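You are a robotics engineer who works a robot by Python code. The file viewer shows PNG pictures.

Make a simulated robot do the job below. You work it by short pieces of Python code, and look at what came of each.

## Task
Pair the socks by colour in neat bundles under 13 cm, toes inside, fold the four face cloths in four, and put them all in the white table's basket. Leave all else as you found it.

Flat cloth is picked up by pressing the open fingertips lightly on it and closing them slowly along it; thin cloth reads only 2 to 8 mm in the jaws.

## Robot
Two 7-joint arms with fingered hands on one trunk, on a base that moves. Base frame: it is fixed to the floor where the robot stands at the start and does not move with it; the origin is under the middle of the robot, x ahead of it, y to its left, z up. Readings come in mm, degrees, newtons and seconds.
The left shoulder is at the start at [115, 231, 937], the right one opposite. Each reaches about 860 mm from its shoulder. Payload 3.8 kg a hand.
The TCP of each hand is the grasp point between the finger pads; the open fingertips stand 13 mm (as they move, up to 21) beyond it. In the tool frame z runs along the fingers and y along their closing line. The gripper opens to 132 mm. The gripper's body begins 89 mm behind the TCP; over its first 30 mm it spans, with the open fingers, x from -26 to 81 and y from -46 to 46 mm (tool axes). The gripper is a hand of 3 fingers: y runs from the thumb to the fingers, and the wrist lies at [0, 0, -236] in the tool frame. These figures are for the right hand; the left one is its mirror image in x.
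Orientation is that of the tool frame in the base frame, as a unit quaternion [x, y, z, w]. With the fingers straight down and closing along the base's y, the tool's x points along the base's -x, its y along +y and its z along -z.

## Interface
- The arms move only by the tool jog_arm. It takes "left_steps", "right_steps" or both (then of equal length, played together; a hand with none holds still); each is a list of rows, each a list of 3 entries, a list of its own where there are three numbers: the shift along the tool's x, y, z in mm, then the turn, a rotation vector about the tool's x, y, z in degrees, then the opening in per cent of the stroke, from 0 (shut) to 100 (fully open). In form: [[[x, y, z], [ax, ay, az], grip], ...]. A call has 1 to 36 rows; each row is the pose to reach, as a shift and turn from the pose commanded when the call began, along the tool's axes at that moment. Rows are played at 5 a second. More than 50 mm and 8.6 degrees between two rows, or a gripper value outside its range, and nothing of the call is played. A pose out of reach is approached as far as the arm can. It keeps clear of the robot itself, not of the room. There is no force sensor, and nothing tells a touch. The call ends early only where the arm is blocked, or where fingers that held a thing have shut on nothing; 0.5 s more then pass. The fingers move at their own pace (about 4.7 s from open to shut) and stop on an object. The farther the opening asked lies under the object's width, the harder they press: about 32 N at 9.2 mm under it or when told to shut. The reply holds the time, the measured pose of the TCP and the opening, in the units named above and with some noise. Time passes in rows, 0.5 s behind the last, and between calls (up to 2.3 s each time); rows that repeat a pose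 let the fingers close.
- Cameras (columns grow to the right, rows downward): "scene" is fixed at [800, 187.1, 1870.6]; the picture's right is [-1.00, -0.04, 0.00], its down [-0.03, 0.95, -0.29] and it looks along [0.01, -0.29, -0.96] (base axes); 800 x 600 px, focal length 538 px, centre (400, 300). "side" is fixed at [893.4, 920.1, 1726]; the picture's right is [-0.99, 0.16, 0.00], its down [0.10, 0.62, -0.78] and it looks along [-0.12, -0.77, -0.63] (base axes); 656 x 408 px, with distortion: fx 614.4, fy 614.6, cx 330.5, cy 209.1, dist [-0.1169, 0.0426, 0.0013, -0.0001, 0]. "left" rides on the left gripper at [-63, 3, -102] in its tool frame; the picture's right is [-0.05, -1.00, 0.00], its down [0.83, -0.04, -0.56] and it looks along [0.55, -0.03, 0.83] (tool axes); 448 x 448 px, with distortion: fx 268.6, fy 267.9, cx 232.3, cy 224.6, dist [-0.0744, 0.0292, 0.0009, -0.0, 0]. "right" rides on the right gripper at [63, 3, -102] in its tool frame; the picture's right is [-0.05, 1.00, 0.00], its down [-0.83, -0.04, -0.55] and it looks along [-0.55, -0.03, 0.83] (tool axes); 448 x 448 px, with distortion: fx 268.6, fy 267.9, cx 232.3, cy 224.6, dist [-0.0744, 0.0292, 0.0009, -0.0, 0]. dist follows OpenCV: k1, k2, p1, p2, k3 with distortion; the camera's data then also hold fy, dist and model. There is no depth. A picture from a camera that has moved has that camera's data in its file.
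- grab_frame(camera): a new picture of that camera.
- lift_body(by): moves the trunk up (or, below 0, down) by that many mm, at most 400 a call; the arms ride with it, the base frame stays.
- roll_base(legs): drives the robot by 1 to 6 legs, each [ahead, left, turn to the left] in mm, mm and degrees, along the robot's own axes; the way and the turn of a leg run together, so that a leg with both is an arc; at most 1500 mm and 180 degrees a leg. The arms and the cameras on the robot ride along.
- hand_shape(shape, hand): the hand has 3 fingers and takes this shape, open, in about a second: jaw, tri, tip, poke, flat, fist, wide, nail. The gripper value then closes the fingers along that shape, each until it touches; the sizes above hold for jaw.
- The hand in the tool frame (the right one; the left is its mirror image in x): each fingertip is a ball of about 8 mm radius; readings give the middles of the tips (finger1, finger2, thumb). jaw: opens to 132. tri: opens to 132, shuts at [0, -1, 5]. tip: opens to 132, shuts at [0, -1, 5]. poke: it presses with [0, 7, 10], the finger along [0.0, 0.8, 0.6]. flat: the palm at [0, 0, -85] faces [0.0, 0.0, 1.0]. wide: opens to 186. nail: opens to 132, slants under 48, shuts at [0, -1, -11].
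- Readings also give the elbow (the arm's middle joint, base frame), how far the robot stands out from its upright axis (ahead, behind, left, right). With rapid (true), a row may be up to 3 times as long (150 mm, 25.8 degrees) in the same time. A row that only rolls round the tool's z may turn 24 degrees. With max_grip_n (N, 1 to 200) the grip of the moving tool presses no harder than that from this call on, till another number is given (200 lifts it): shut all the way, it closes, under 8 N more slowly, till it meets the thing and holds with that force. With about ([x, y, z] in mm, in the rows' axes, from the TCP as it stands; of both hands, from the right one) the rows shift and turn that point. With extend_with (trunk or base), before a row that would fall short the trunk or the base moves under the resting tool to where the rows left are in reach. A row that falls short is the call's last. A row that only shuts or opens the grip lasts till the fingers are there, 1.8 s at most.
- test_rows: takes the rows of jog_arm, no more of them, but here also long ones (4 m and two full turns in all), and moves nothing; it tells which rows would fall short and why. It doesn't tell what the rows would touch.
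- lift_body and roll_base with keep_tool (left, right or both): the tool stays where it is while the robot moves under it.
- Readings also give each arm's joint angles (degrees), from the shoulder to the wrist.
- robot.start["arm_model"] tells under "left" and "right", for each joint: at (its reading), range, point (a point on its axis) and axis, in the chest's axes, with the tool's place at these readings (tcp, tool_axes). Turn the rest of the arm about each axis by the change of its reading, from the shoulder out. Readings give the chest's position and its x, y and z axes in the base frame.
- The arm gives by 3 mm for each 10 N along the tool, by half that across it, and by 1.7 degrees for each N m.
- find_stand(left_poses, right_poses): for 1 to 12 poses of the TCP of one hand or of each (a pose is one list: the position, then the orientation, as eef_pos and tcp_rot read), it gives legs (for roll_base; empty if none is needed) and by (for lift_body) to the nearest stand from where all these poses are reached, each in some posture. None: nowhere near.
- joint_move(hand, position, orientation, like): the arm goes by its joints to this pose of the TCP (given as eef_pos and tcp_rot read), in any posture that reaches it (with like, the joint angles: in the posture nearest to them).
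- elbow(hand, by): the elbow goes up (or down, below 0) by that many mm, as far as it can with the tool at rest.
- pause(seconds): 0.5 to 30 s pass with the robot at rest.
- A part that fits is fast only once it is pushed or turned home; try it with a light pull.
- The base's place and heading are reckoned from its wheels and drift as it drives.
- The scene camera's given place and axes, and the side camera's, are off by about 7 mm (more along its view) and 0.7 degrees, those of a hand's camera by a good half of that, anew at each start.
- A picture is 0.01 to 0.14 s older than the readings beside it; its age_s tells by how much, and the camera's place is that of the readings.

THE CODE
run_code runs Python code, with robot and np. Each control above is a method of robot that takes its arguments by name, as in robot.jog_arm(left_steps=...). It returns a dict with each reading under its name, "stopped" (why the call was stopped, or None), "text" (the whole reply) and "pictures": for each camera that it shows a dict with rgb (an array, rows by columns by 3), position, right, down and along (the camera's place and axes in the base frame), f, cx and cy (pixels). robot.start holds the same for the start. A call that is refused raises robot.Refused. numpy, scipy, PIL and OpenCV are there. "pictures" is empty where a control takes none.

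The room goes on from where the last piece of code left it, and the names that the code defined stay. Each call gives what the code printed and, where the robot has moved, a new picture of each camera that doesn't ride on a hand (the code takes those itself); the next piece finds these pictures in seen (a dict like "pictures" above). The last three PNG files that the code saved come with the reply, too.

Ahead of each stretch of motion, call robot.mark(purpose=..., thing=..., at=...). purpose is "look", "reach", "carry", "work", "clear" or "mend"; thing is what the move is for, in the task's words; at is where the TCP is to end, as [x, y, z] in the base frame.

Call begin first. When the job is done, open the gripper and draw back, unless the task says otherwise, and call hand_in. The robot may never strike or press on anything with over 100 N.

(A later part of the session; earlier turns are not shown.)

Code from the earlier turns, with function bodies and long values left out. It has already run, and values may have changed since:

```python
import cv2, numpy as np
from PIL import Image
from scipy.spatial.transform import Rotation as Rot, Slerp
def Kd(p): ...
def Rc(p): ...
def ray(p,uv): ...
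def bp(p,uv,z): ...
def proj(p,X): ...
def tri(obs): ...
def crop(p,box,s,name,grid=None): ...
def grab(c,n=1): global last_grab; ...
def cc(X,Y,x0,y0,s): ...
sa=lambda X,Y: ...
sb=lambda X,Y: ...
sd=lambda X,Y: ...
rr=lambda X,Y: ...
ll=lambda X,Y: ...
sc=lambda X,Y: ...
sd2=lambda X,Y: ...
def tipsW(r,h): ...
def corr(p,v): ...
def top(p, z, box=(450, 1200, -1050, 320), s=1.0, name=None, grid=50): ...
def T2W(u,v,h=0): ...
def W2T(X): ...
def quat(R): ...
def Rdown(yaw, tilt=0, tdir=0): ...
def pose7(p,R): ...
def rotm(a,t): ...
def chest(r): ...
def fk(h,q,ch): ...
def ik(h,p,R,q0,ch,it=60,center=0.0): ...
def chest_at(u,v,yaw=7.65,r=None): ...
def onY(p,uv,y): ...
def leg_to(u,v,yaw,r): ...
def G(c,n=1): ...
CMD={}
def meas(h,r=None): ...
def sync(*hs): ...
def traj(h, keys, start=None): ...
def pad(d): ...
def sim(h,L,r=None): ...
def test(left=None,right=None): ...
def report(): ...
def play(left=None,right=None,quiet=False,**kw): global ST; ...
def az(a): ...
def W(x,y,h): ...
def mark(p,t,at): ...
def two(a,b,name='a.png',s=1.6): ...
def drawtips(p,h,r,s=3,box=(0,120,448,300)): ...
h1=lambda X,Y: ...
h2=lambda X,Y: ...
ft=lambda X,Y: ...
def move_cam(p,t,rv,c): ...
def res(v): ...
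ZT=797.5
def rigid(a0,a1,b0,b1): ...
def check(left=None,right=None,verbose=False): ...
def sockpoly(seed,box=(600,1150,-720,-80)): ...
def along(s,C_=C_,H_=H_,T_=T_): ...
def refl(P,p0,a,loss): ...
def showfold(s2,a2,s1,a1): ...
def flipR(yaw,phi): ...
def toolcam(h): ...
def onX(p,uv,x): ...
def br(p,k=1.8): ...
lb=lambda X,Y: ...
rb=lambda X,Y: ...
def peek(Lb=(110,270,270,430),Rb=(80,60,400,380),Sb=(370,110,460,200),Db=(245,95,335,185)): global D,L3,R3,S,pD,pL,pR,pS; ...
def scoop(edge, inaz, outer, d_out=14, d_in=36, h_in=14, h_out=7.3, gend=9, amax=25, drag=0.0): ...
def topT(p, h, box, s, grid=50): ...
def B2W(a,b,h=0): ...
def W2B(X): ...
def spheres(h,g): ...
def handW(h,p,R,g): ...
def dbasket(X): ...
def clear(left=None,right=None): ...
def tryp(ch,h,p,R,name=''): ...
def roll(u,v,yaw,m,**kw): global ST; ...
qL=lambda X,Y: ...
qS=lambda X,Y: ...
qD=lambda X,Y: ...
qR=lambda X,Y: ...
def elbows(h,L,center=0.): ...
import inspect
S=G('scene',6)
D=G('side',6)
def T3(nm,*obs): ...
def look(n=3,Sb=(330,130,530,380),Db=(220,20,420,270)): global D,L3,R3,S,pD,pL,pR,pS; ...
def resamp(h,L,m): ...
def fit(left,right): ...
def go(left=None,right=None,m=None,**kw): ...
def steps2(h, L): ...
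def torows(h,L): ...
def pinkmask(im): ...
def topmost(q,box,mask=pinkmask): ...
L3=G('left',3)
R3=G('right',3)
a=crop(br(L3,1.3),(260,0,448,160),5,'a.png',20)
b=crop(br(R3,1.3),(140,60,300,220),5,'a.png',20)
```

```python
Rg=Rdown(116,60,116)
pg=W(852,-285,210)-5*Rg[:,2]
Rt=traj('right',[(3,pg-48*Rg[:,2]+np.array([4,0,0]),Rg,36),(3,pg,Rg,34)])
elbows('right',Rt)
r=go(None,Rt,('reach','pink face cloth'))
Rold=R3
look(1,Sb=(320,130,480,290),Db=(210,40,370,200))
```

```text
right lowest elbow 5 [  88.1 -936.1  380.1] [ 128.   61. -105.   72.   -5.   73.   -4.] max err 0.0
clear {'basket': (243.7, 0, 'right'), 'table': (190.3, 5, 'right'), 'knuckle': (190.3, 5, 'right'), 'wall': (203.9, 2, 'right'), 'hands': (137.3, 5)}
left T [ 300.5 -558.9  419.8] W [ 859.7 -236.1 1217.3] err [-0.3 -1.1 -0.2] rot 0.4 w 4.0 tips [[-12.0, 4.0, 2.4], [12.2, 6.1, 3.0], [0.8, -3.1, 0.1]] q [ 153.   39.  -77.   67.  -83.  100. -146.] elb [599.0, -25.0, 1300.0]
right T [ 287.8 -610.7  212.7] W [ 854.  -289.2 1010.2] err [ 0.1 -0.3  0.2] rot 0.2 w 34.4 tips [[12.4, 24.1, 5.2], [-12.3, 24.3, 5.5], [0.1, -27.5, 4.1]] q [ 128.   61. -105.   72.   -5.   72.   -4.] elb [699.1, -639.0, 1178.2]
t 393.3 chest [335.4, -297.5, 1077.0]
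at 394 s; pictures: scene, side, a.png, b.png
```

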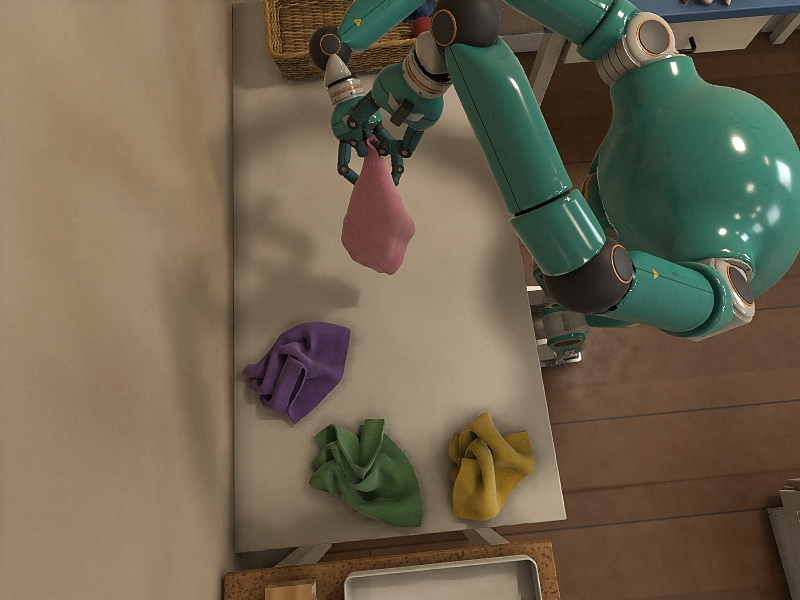

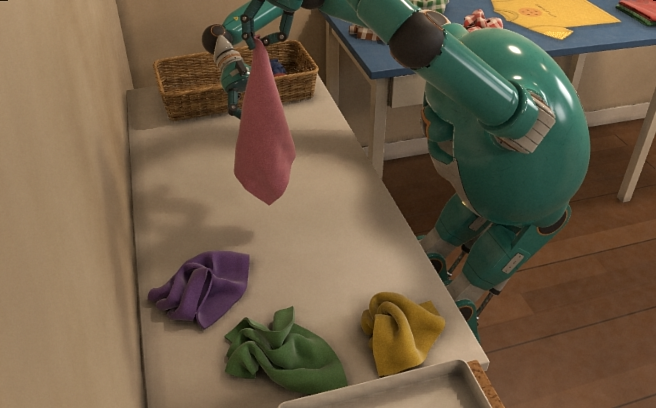

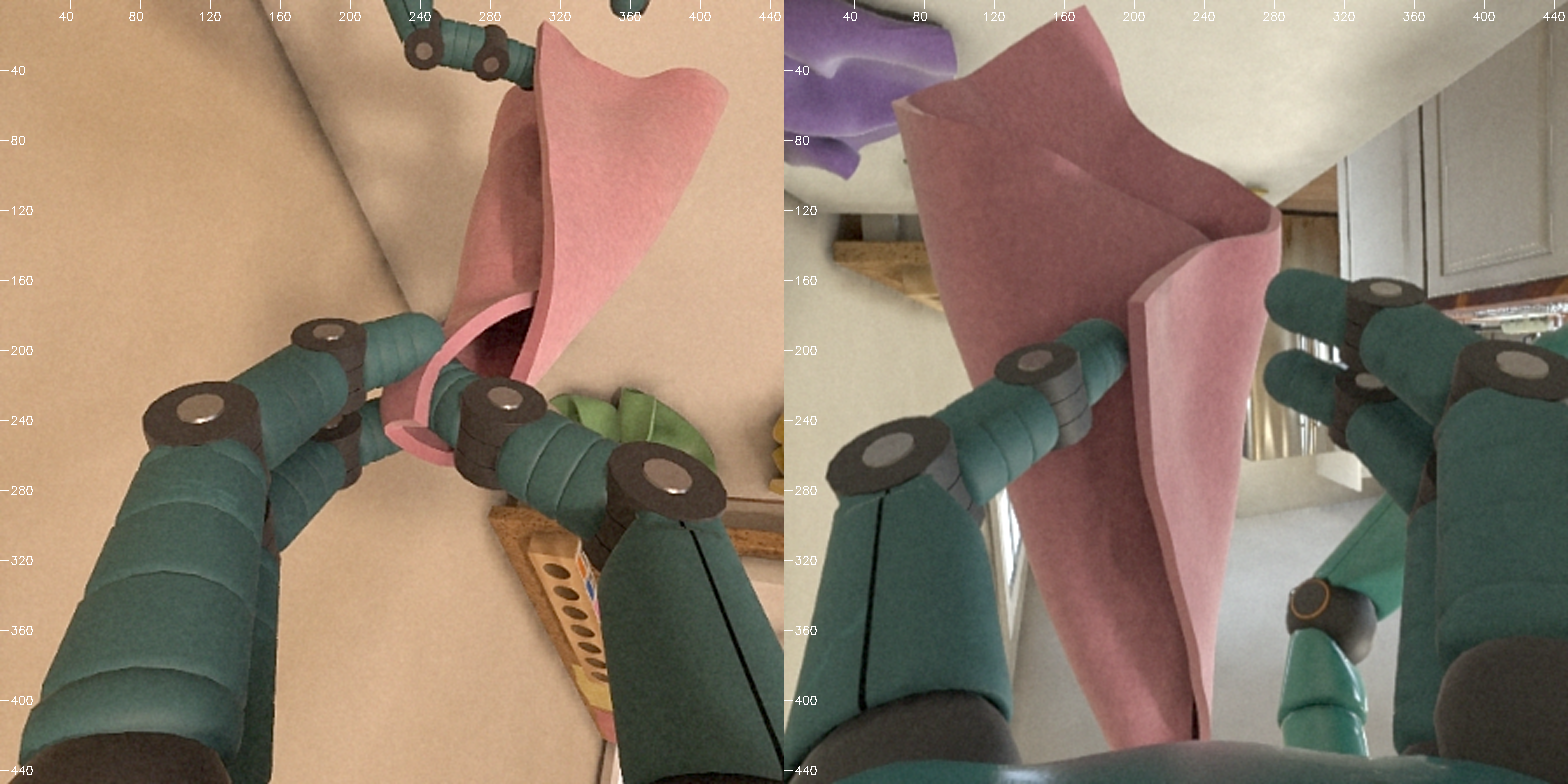

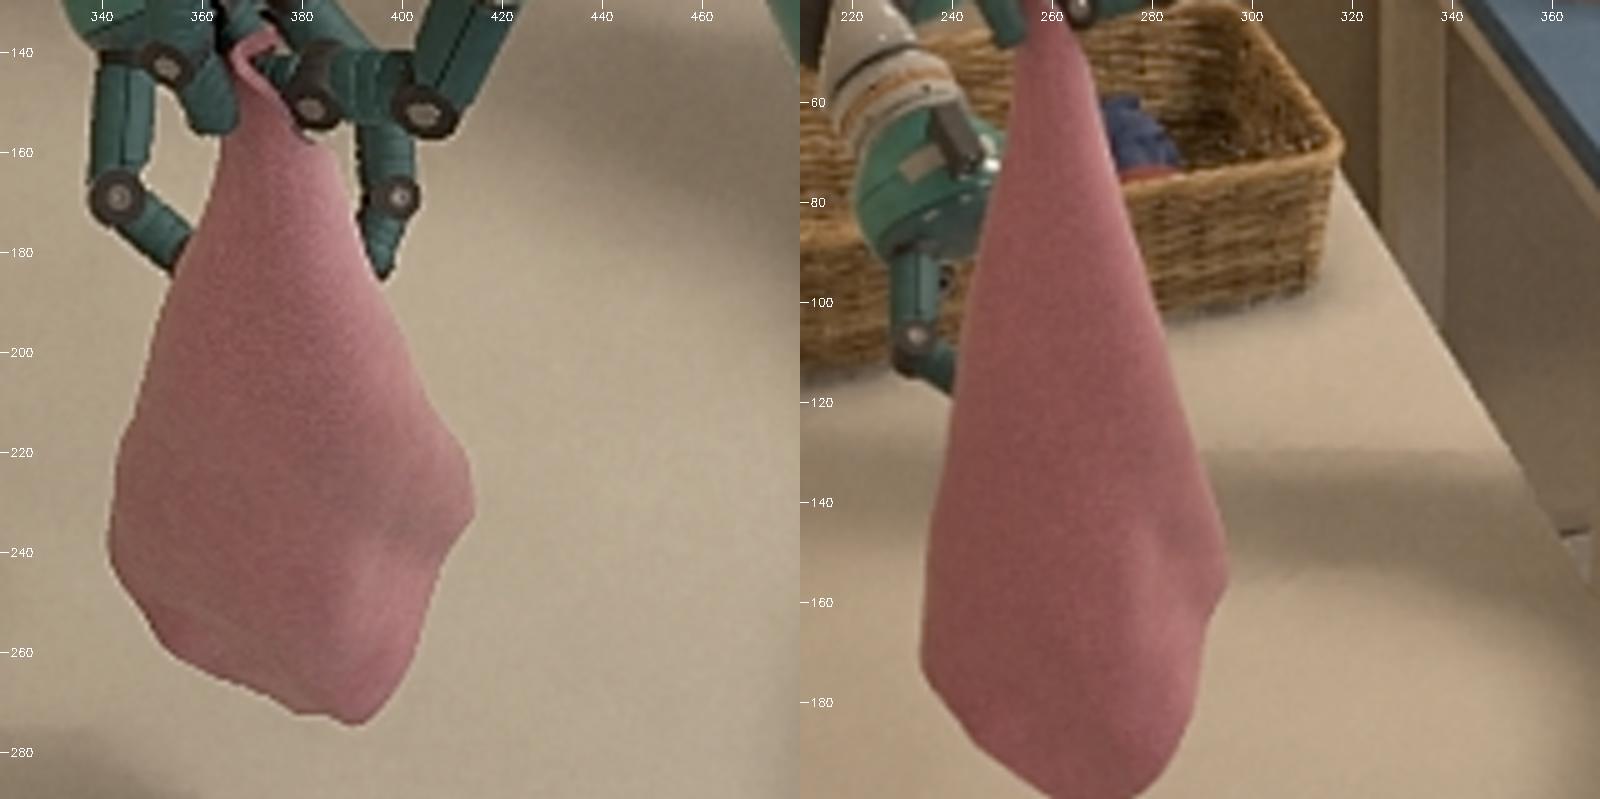

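```python
B_=T3('B',(L3,(309,12)),(R3,(201,171)))
p,R=CMD['right']; t=R.T@(B_-p); print('corner in tool',t.round())
dp=R@np.array([np.clip(t[0]-16,-8,8),np.clip(t[1]+6,-6,6),np.clip(t[2]+13,-3,10)]); print(dp.round())
Rt=traj('right',[(3,p+dp,None,20),(5,None,None,0),(1,None,None,0)])
r=go(None,Rt,None)
look(1,Sb=(320,130,480,290),Db=(210,40,370,200))
```

```text
B [ 873. -295.] h 200 [1.4, 1.4]
corner in tool [ 18. -15.  -6.]
[ 3.  7. -5.]
clear {'basket': (273.1, 0, 'right'), 'table': (185.1, 2, 'right'), 'knuckle': (185.1, 2, 'right'), 'wall': (216.9, 8, 'right'), 'hands': (136.1, 2)}
left T [ 300.7 -558.8  419.6] W [ 859.9 -236.  1217.1] err [-0.1 -1.  -0.4] rot 0.4 w 4.0 tips [[-12.0, 4.0, 2.4], [12.2, 6.1, 3.0], [0.8, -3.1, 0.1]] q [ 153.   39.  -77.   67.  -83.  100. -146.] elb [599.0, -25.0, 1300.0]
right T [ 291.8 -603.9  207.3] W [ 857.1 -281.9 1004.8] err [ 0.1 -0.3  0. ] rot 0.2 w 5.6 tips [[12.0, 4.9, 1.9], [-11.5, 5.9, 3.8], [-0.2, -5.0, 1.8]] q [ 127.   60. -104.   70.   -5.   72.   -4.] elb [703.1, -632.0, 1173.9]
t 396.6 chest [335.5, -297.5, 1077.0]
at 397 s; pictures: scene, side, a.png, b.png
```

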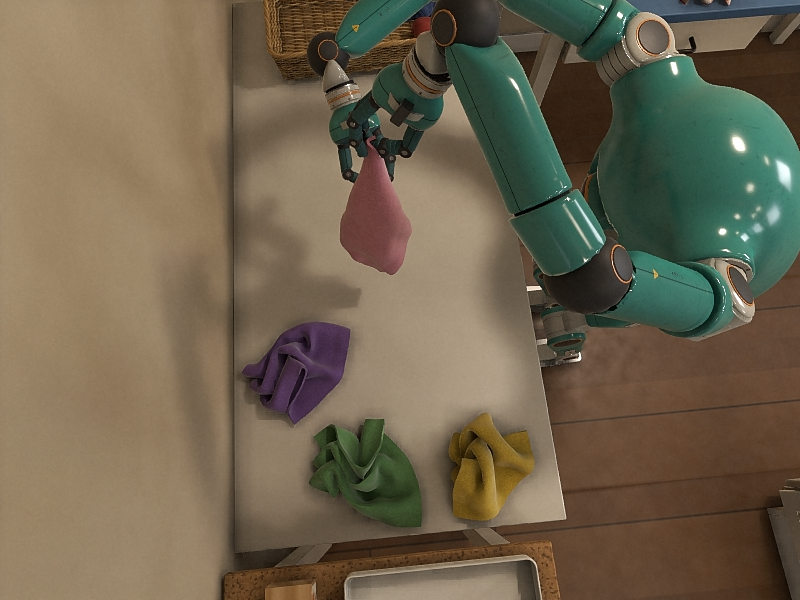

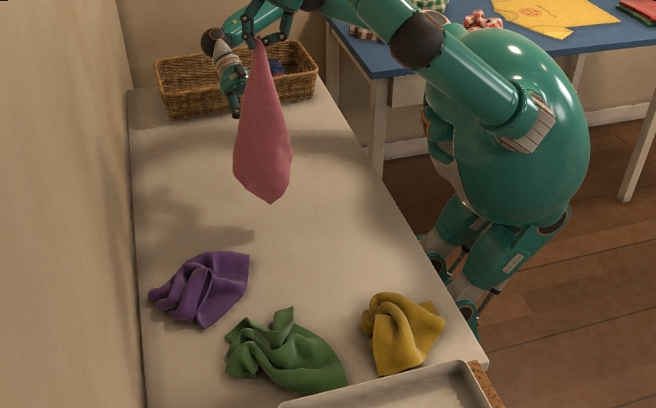

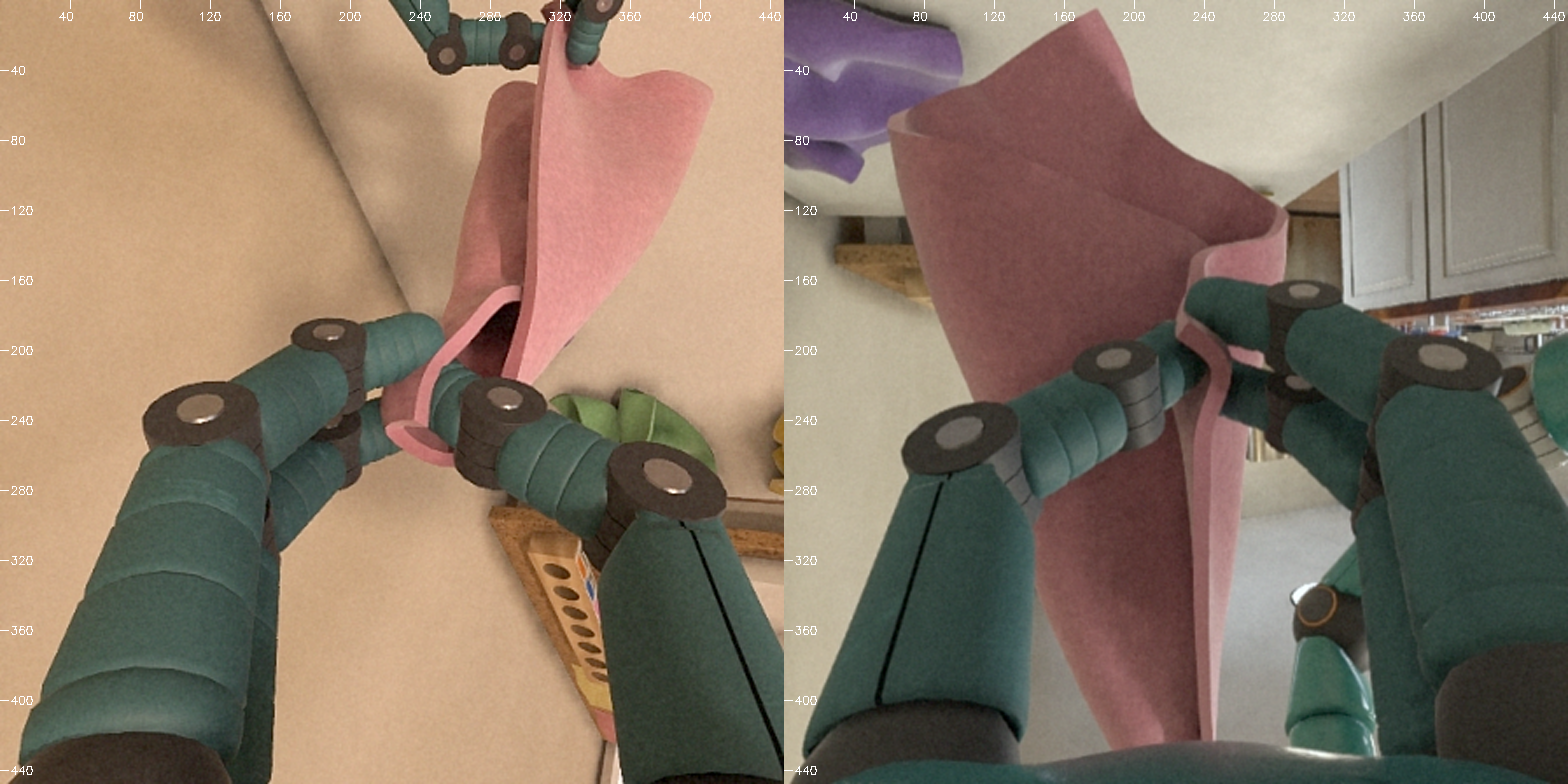

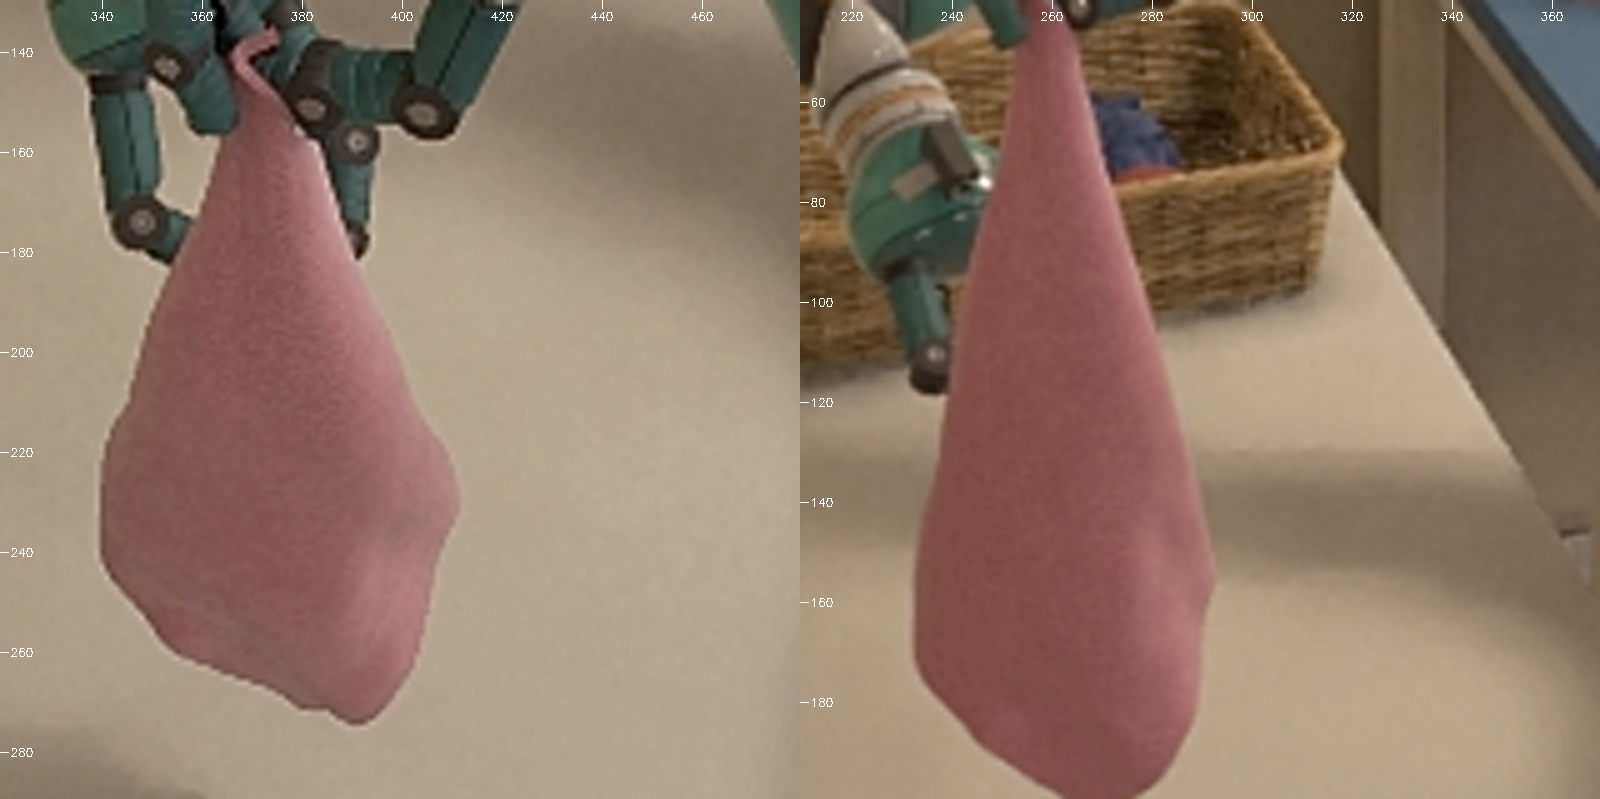

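```python
YT=97.65; UA=7.65
def hold2(u,vc,h,sep,lean=0,inl=0):
    # poses of both hands holding a hem along v; inl: fingers lean toward each other
    out=[]
    for s_ in (1,-1):
        R=Rdown(YT,lean,UA); R=R@Rot.from_euler('y',inl*(1 if s_>0 else -1),degrees=True).as_matrix()
        out.append((T2W(u,vc+s_*sep/2,h),R))
    return out
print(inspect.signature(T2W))
(pl,Rl),(pr,Rr)=hold2(190,-600,325,222,12)
print(pl,pr)
Lt=traj('left',[(8,W(850,-228,412),Rdown(-44,26,8),0),(9,W(800,-205,375),Rdown(30,20,8),0),(8,pl,Rl,0)])
Rt=traj('right',[(8,W(850,-300,214),Rdown(110,56,108),0),(9,W(818,-375,255),Rdown(102,34,85),0),(8,pr,Rr,0)])
print([round(np.linalg.norm(a[0]-b[0])) for a,b in zip(Lt,Rt)])
elbows('left',Lt); elbows('right',Rt)
r=go(Lt,Rt,('work','pink face cloth'))
look(1,Sb=(300,30,540,330),Db=(190,0,400,250))
```

```text
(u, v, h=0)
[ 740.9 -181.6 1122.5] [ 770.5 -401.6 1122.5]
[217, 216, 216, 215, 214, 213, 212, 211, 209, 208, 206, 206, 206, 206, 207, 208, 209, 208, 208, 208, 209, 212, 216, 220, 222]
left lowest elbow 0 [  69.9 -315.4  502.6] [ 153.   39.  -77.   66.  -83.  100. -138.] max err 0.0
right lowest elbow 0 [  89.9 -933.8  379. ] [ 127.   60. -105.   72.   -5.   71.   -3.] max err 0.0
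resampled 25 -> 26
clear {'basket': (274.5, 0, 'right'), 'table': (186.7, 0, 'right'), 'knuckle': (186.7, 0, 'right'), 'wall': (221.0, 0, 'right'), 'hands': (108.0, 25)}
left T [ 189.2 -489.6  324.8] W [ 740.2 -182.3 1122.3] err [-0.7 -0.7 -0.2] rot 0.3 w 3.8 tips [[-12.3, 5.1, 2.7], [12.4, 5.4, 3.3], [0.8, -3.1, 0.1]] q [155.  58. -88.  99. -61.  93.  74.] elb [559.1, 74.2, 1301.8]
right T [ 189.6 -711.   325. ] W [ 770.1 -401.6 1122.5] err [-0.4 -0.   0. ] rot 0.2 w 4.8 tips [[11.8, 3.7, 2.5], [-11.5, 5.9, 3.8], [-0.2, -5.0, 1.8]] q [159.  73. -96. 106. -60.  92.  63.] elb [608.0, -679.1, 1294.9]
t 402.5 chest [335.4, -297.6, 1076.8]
at 403 s; pictures: scene, side, a.png, b.png
```

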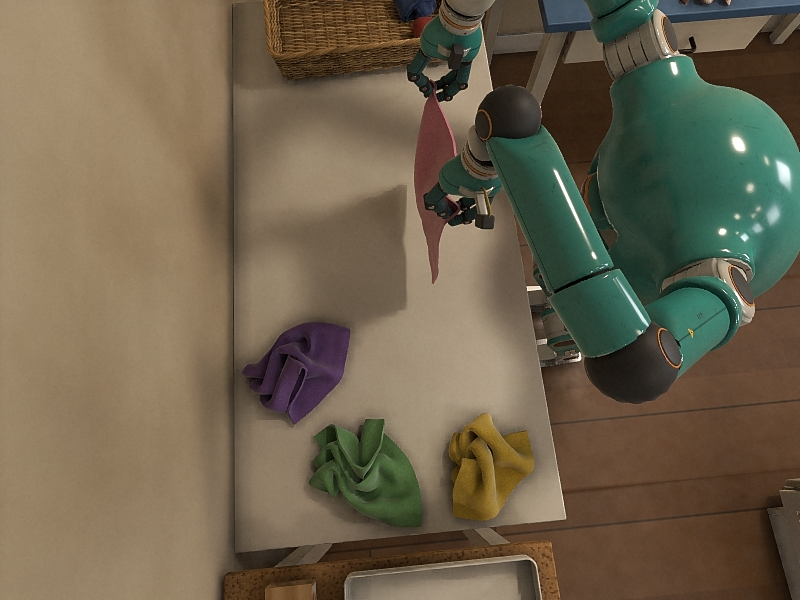

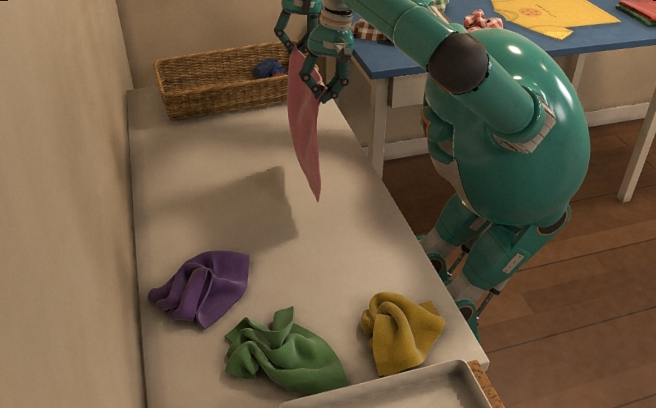

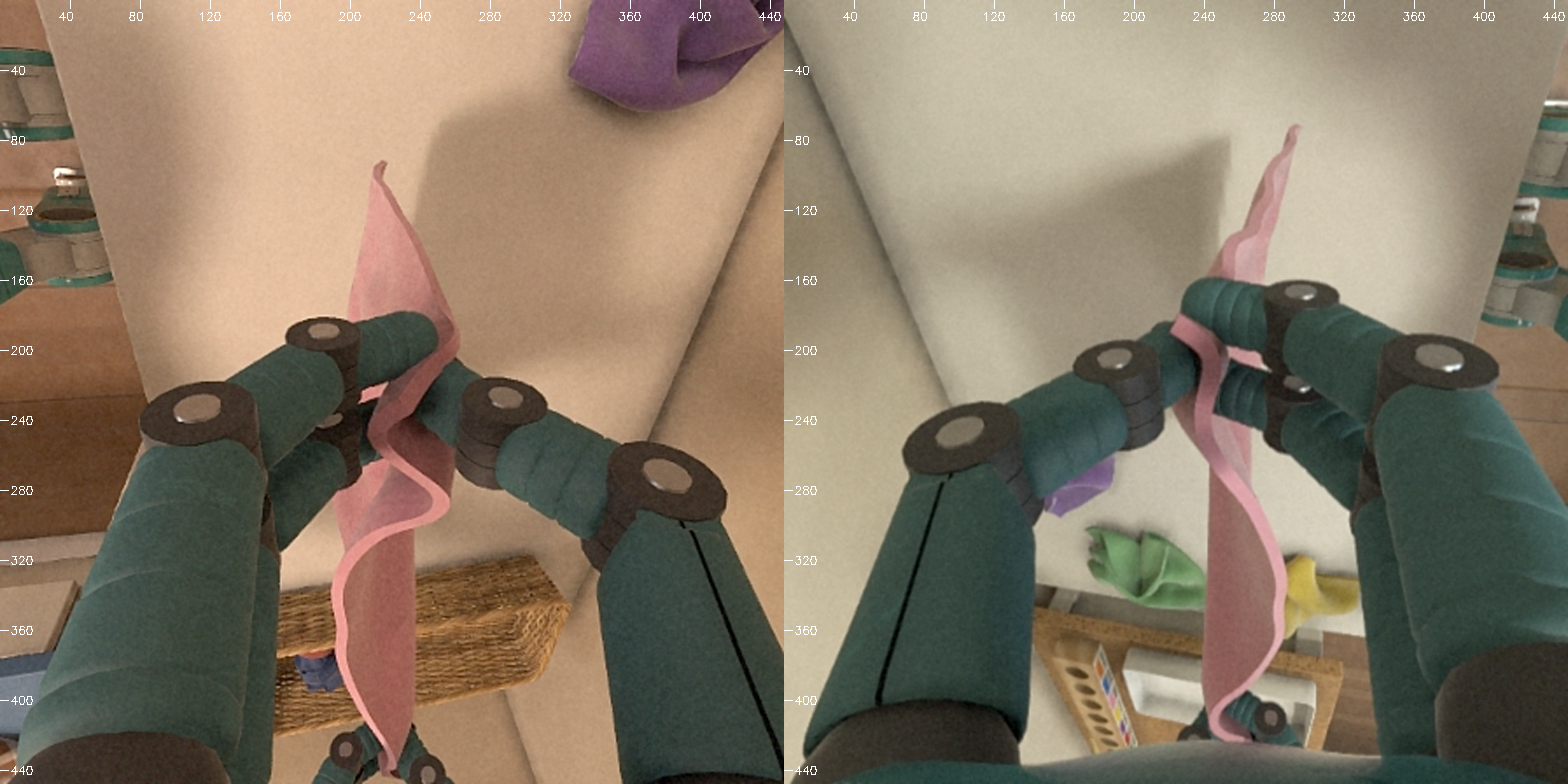

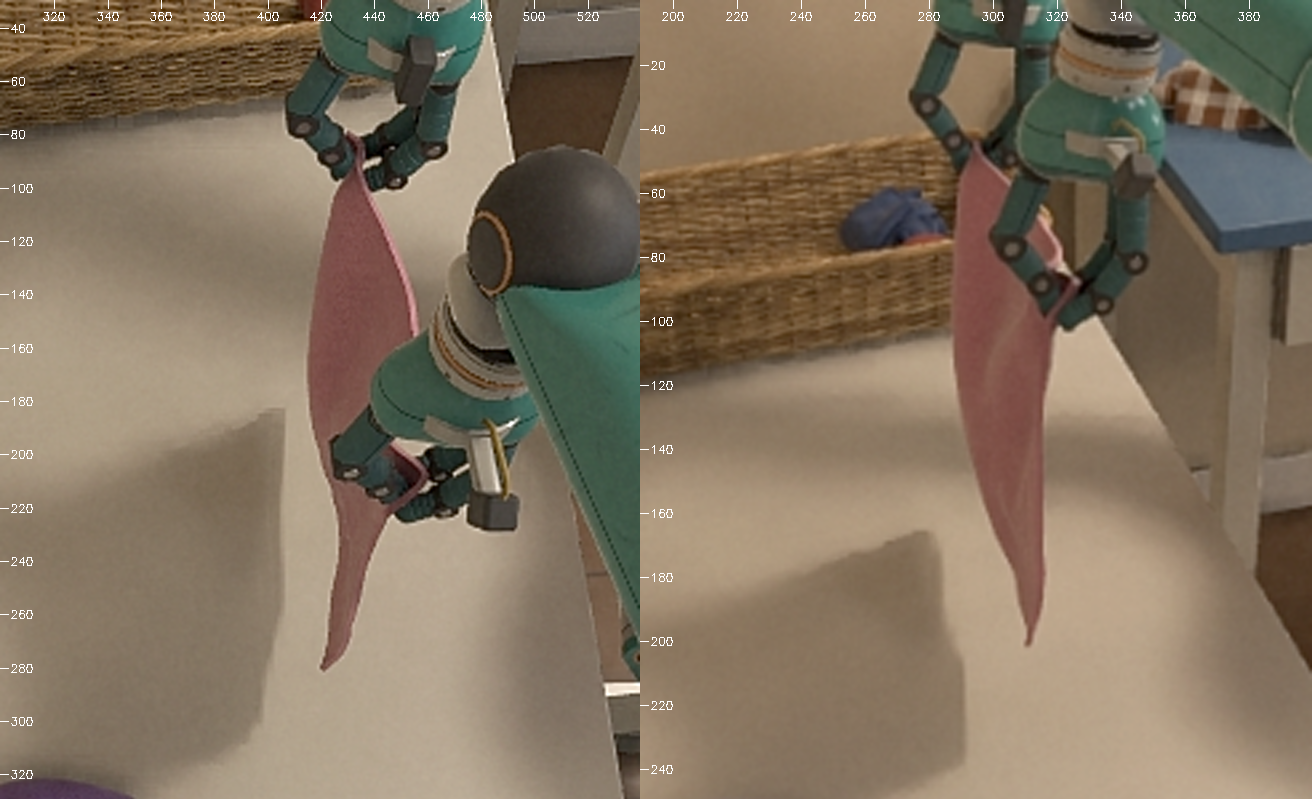

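```python
look(2,Sb=(300,30,540,330),Db=(190,0,400,250))
X=T3('D',(S,(421,280)),(D,(311,201)),(L3,(217,93))); print(W2T(X).round())
print(W2T(bp(R3,(292,73),X[2])).round())
```

```text
D [ 767. -158.] h 71 [4.2, 4.3, 0.2]
[ 219. -469.   71.]
[ 174. -742.   71.]
at 405 s; pictures: a.png, b.png
```

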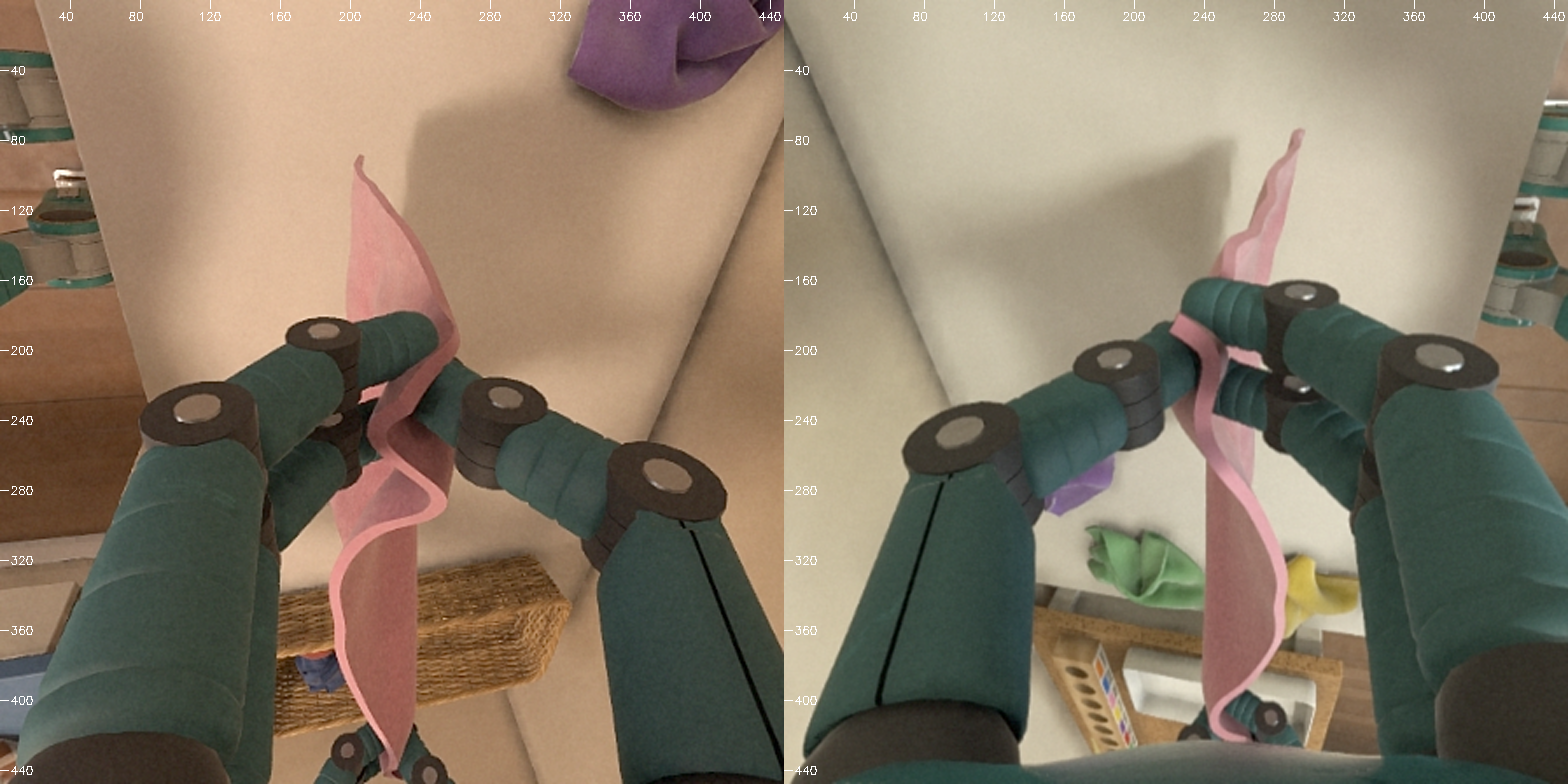

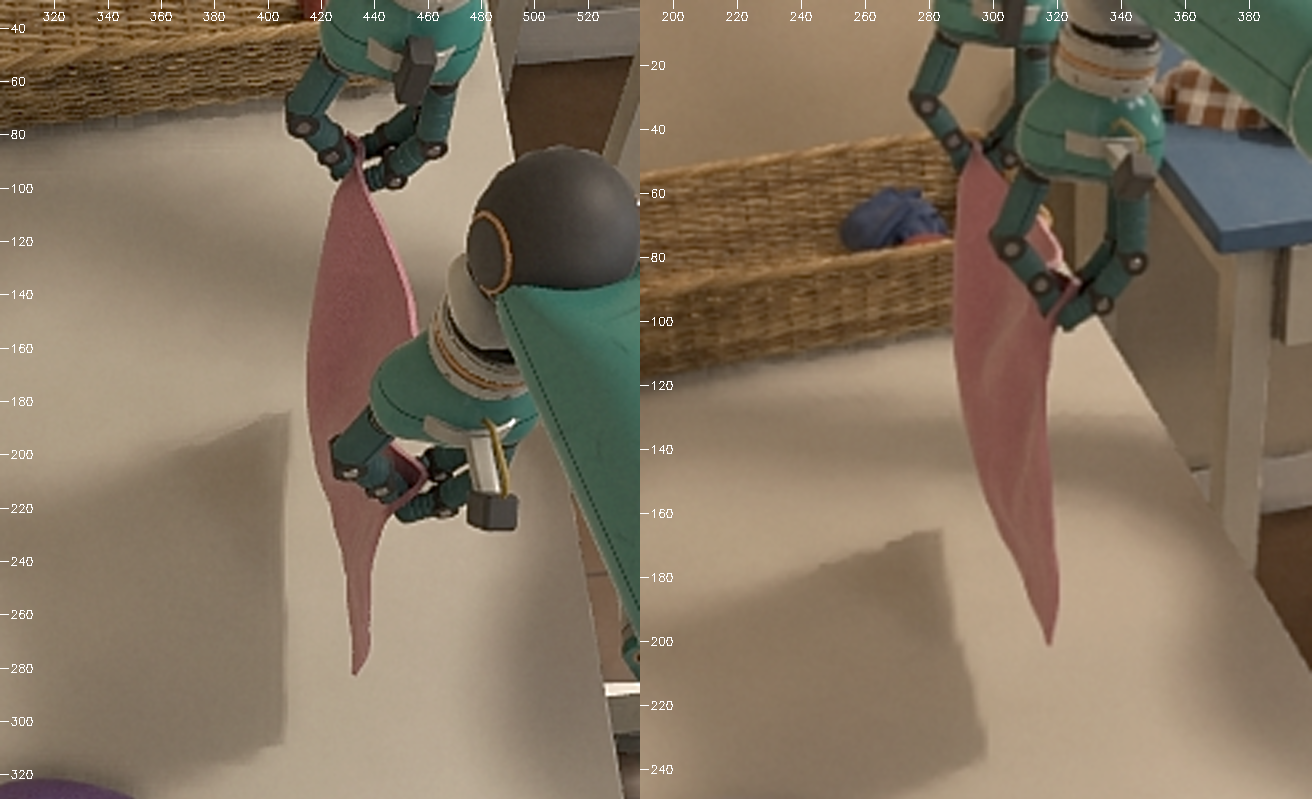

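```python
def both(keys):
    # keys: (rows,u,vc,h,sep,lean,grip)
    Ls=[];Rs=[]
    for n_,u,vc,h,sep,ln,g in keys:
        (pl,Rl),(pr,Rr)=hold2(u,vc,h,sep,ln); Ls.append((n_,pl,Rl,g)); Rs.append((n_,pr,Rr,g))
    return traj('left',Ls),traj('right',Rs)
Lt,Rt=both([(3,196,-600,282,236,10,0),(3,240,-600,232,236,8,0),(4,318,-600,166,236,8,0),(3,362,-600,132,236,10,0)])
elbows('left',Lt); elbows('right',Rt)
r=go(Lt,Rt,('work','pink face cloth'))
look(2,Sb=(290,60,500,320),Db=(190,50,400,280))
```

```text
left lowest elbow 12 [ 123.3 -259.3  392.9] [132.  45. -97.  74. -75.  77.  55.] max err 0.0
right lowest elbow 12 [  92.9 -906.7  407.1] [ 134.   56. -104.   80.  -72.   72.   47.] max err 0.0
clear {'basket': (256.4, 12, 'right'), 'table': (117.3, 12, 'left'), 'knuckle': (132.3, 12, 'left'), 'wall': (211.8, 12, 'right'), 'hands': (112.1, 0)}
left T [ 362.  -481.9  131.8] W [ 910.4 -151.6  929.3] err [-0.   0.1 -0.2] rot 0.3 w 3.8 tips [[-12.3, 5.1, 2.7], [12.4, 5.4, 3.3], [0.8, -3.1, 0.1]] q [131.  45. -96.  74. -76.  77.  55.] elb [645.1, 37.8, 1189.0]
right T [ 362.1 -717.5  131.9] W [ 941.9 -385.1  929.4] err [ 0.   0.5 -0.1] rot 0.3 w 4.8 tips [[11.8, 3.7, 2.5], [-11.5, 5.9, 3.8], [-0.2, -5.0, 1.8]] q [ 131.   57. -100.   80.  -75.   74.   47.] elb [702.9, -611.1, 1196.1]
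t 407.6 chest [335.2, -297.5, 1078.0]
at 408 s; pictures: scene, side, a.png, b.png
```

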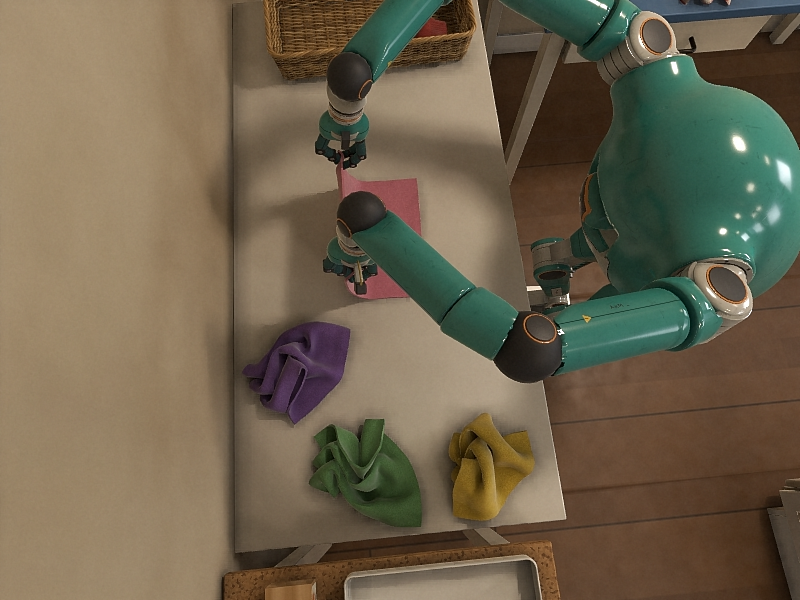

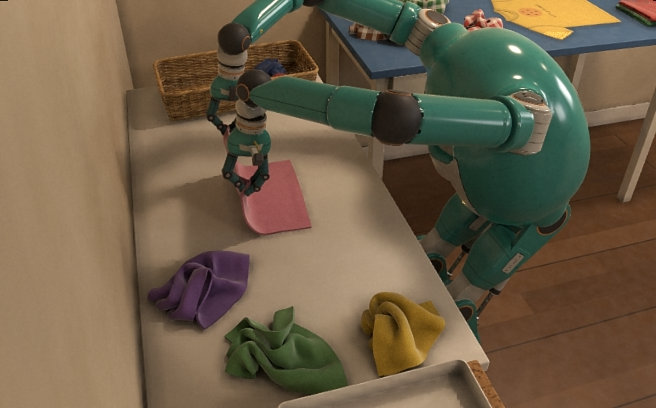

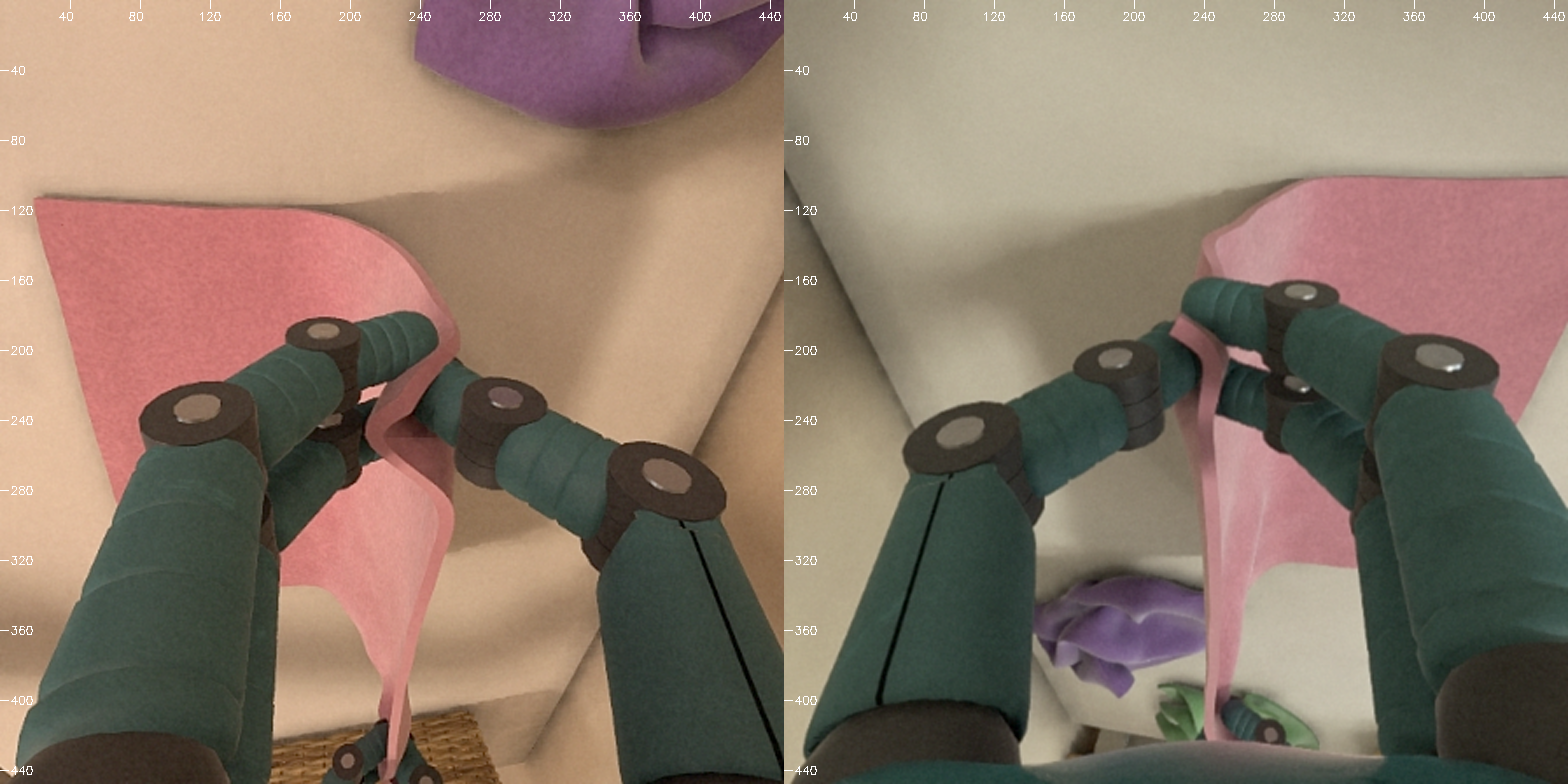

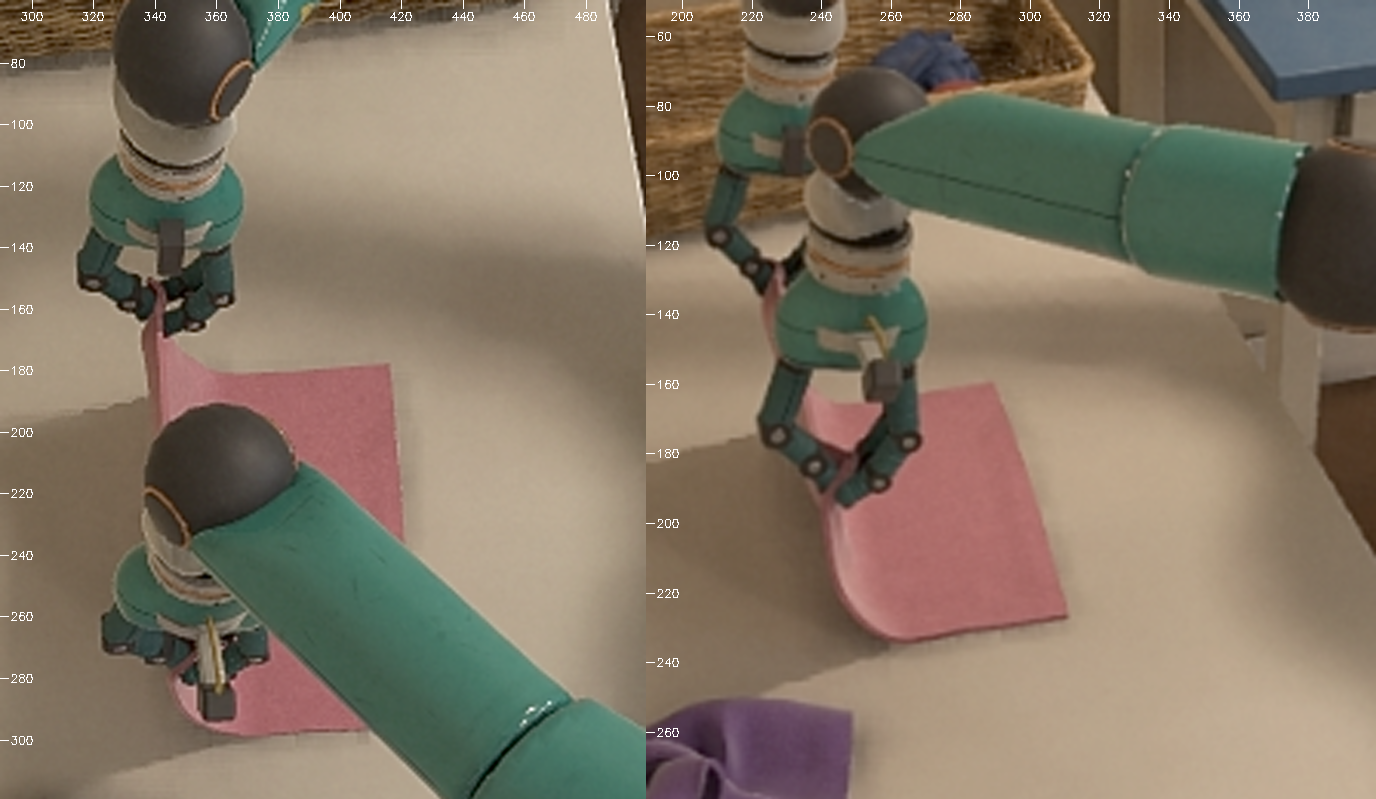

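```python
for nm,q,uv in [('L left',L3,(20,114)),('D left',D,(310.5,227)),('S right',S,(415.5,178)),('D right',D,(289.5,159.5)),('L edge',L3,(150,119)),('R edge',R3,(330,101)),('R edge',R3,(440,102)),('L far',L3,(175,335)),('R far',R3,(300,322))]:
    print(nm,W2T(bp(q,uv,ZT+4)).round())
# where are the held corners in the hands?
for h,q,uv in [('left',L3,(222,243)),('right',R3,(224,185))]:
    p,R=CMD[h]; o=R.T@(np.array(q['position'])-p); d_=R.T@ray(q,uv)[0]
    print(h,[ (o+d_*(z-o[2])/d_[2]).round() for z in (-20,-14,-8)])
```

```text
L left [ 221. -461.    4.]
D left [ 220. -457.    4.]
S right [ 204. -736.    4.]
D right [ 202. -738.    4.]
L edge [ 314. -466.    4.]
R edge [ 309. -739.    4.]
R edge [ 230. -738.    4.]
L far [ 313. -750.    4.]
R far [ 308. -465.    4.]
left [array([ -3.,   9., -20.]), array([  1.,   9., -14.]), array([ 6.,  9., -8.])]
right [array([ 19.,  -4., -20.]), array([ 16.,  -5., -14.]), array([13., -5., -8.])]
at 408 s; pictures: none, as the robot has not moved
```

```python
def fold_keys(cl,cr,ins=17,hend=30,lean=45):
    cl=np.array(cl,float);cr=np.array(cr,float); ev=(cl-cr)/np.linalg.norm(cl-cr); eu=np.array([ev[1],-ev[0]]); ang=np.degrees(np.arctan2(eu[1],eu[0]))
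    out={}
    for h,c_,s_ in (('left',cl,-1),('right',cr,1)):
        g_=c_+eu*(ins-1)+s_*ev*(ins+2.5); K=[]
        for n_,du,hh,ln in ((3,84,120,16),(4,34,78,32),(3,4,40,lean-2),(1,0,hend,lean)):
            q=g_+eu*du; K.append((n_,T2W(q[0],q[1],hh),Rdown(YT+ang,ln,UA+ang),0))
        out[h]=K
    return out,ang
K,ang=fold_keys((220,-460),(203,-737)); print(ang)
Lt=traj('left',K['left']); Rt=traj('right',K['right'])
print([round(np.linalg.norm(a[0]-b[0])) for a,b in zip(Lt,Rt)])
elbows('left',Lt); elbows('right',Rt)
r=go(Lt,Rt,('work','pink face cloth'))
look(2,Sb=(290,110,500,340),Db=(190,90,400,280))
```

```text
-3.5119426516989476
[237, 238, 239, 239, 239, 239, 239, 239, 239, 239, 239]
left lowest elbow 10 [ 124.4 -225.5  359.5] [ 125.   49. -111.  132. -144.   78.  124.] max err 0.0
right lowest elbow 10 [  80.3 -960.4  355.7] [ 122.   64. -114.  141. -149.   79.  123.] max err 0.0
clear {'basket': (229.6, 10, 'right'), 'table': (11.4, 10, 'right'), 'knuckle': (12.8, 10, 'right'), 'wall': (225.1, 0, 'left'), 'hands': (122.8, 0)}
left T [ 234.8 -480.4   30.2] W [ 784.2 -167.1  827.7] err [0.1 0.  0.2] rot 0.2 w 3.8 tips [[-12.3, 5.1, 2.7], [11.8, 6.3, 3.4], [0.8, -3.1, 0.1]] q [ 126.   50. -111.  132. -143.   78.  124.] elb [641.0, 72.0, 1156.1]
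right T [ 219.7 -718.1   29.9] W [ 800.8 -404.7  827.4] err [-0.6  0.3 -0.1] rot 0.3 w 4.6 tips [[11.8, 3.7, 2.5], [-11.5, 5.9, 3.8], [-0.2, -5.0, 1.8]] q [ 122.   64. -114.  141. -149.   79.  123.] elb [695.0, -663.9, 1153.0]
t 410.5 chest [335.3, -297.3, 1077.1]
at 411 s; pictures: scene, side, a.png, b.png
```

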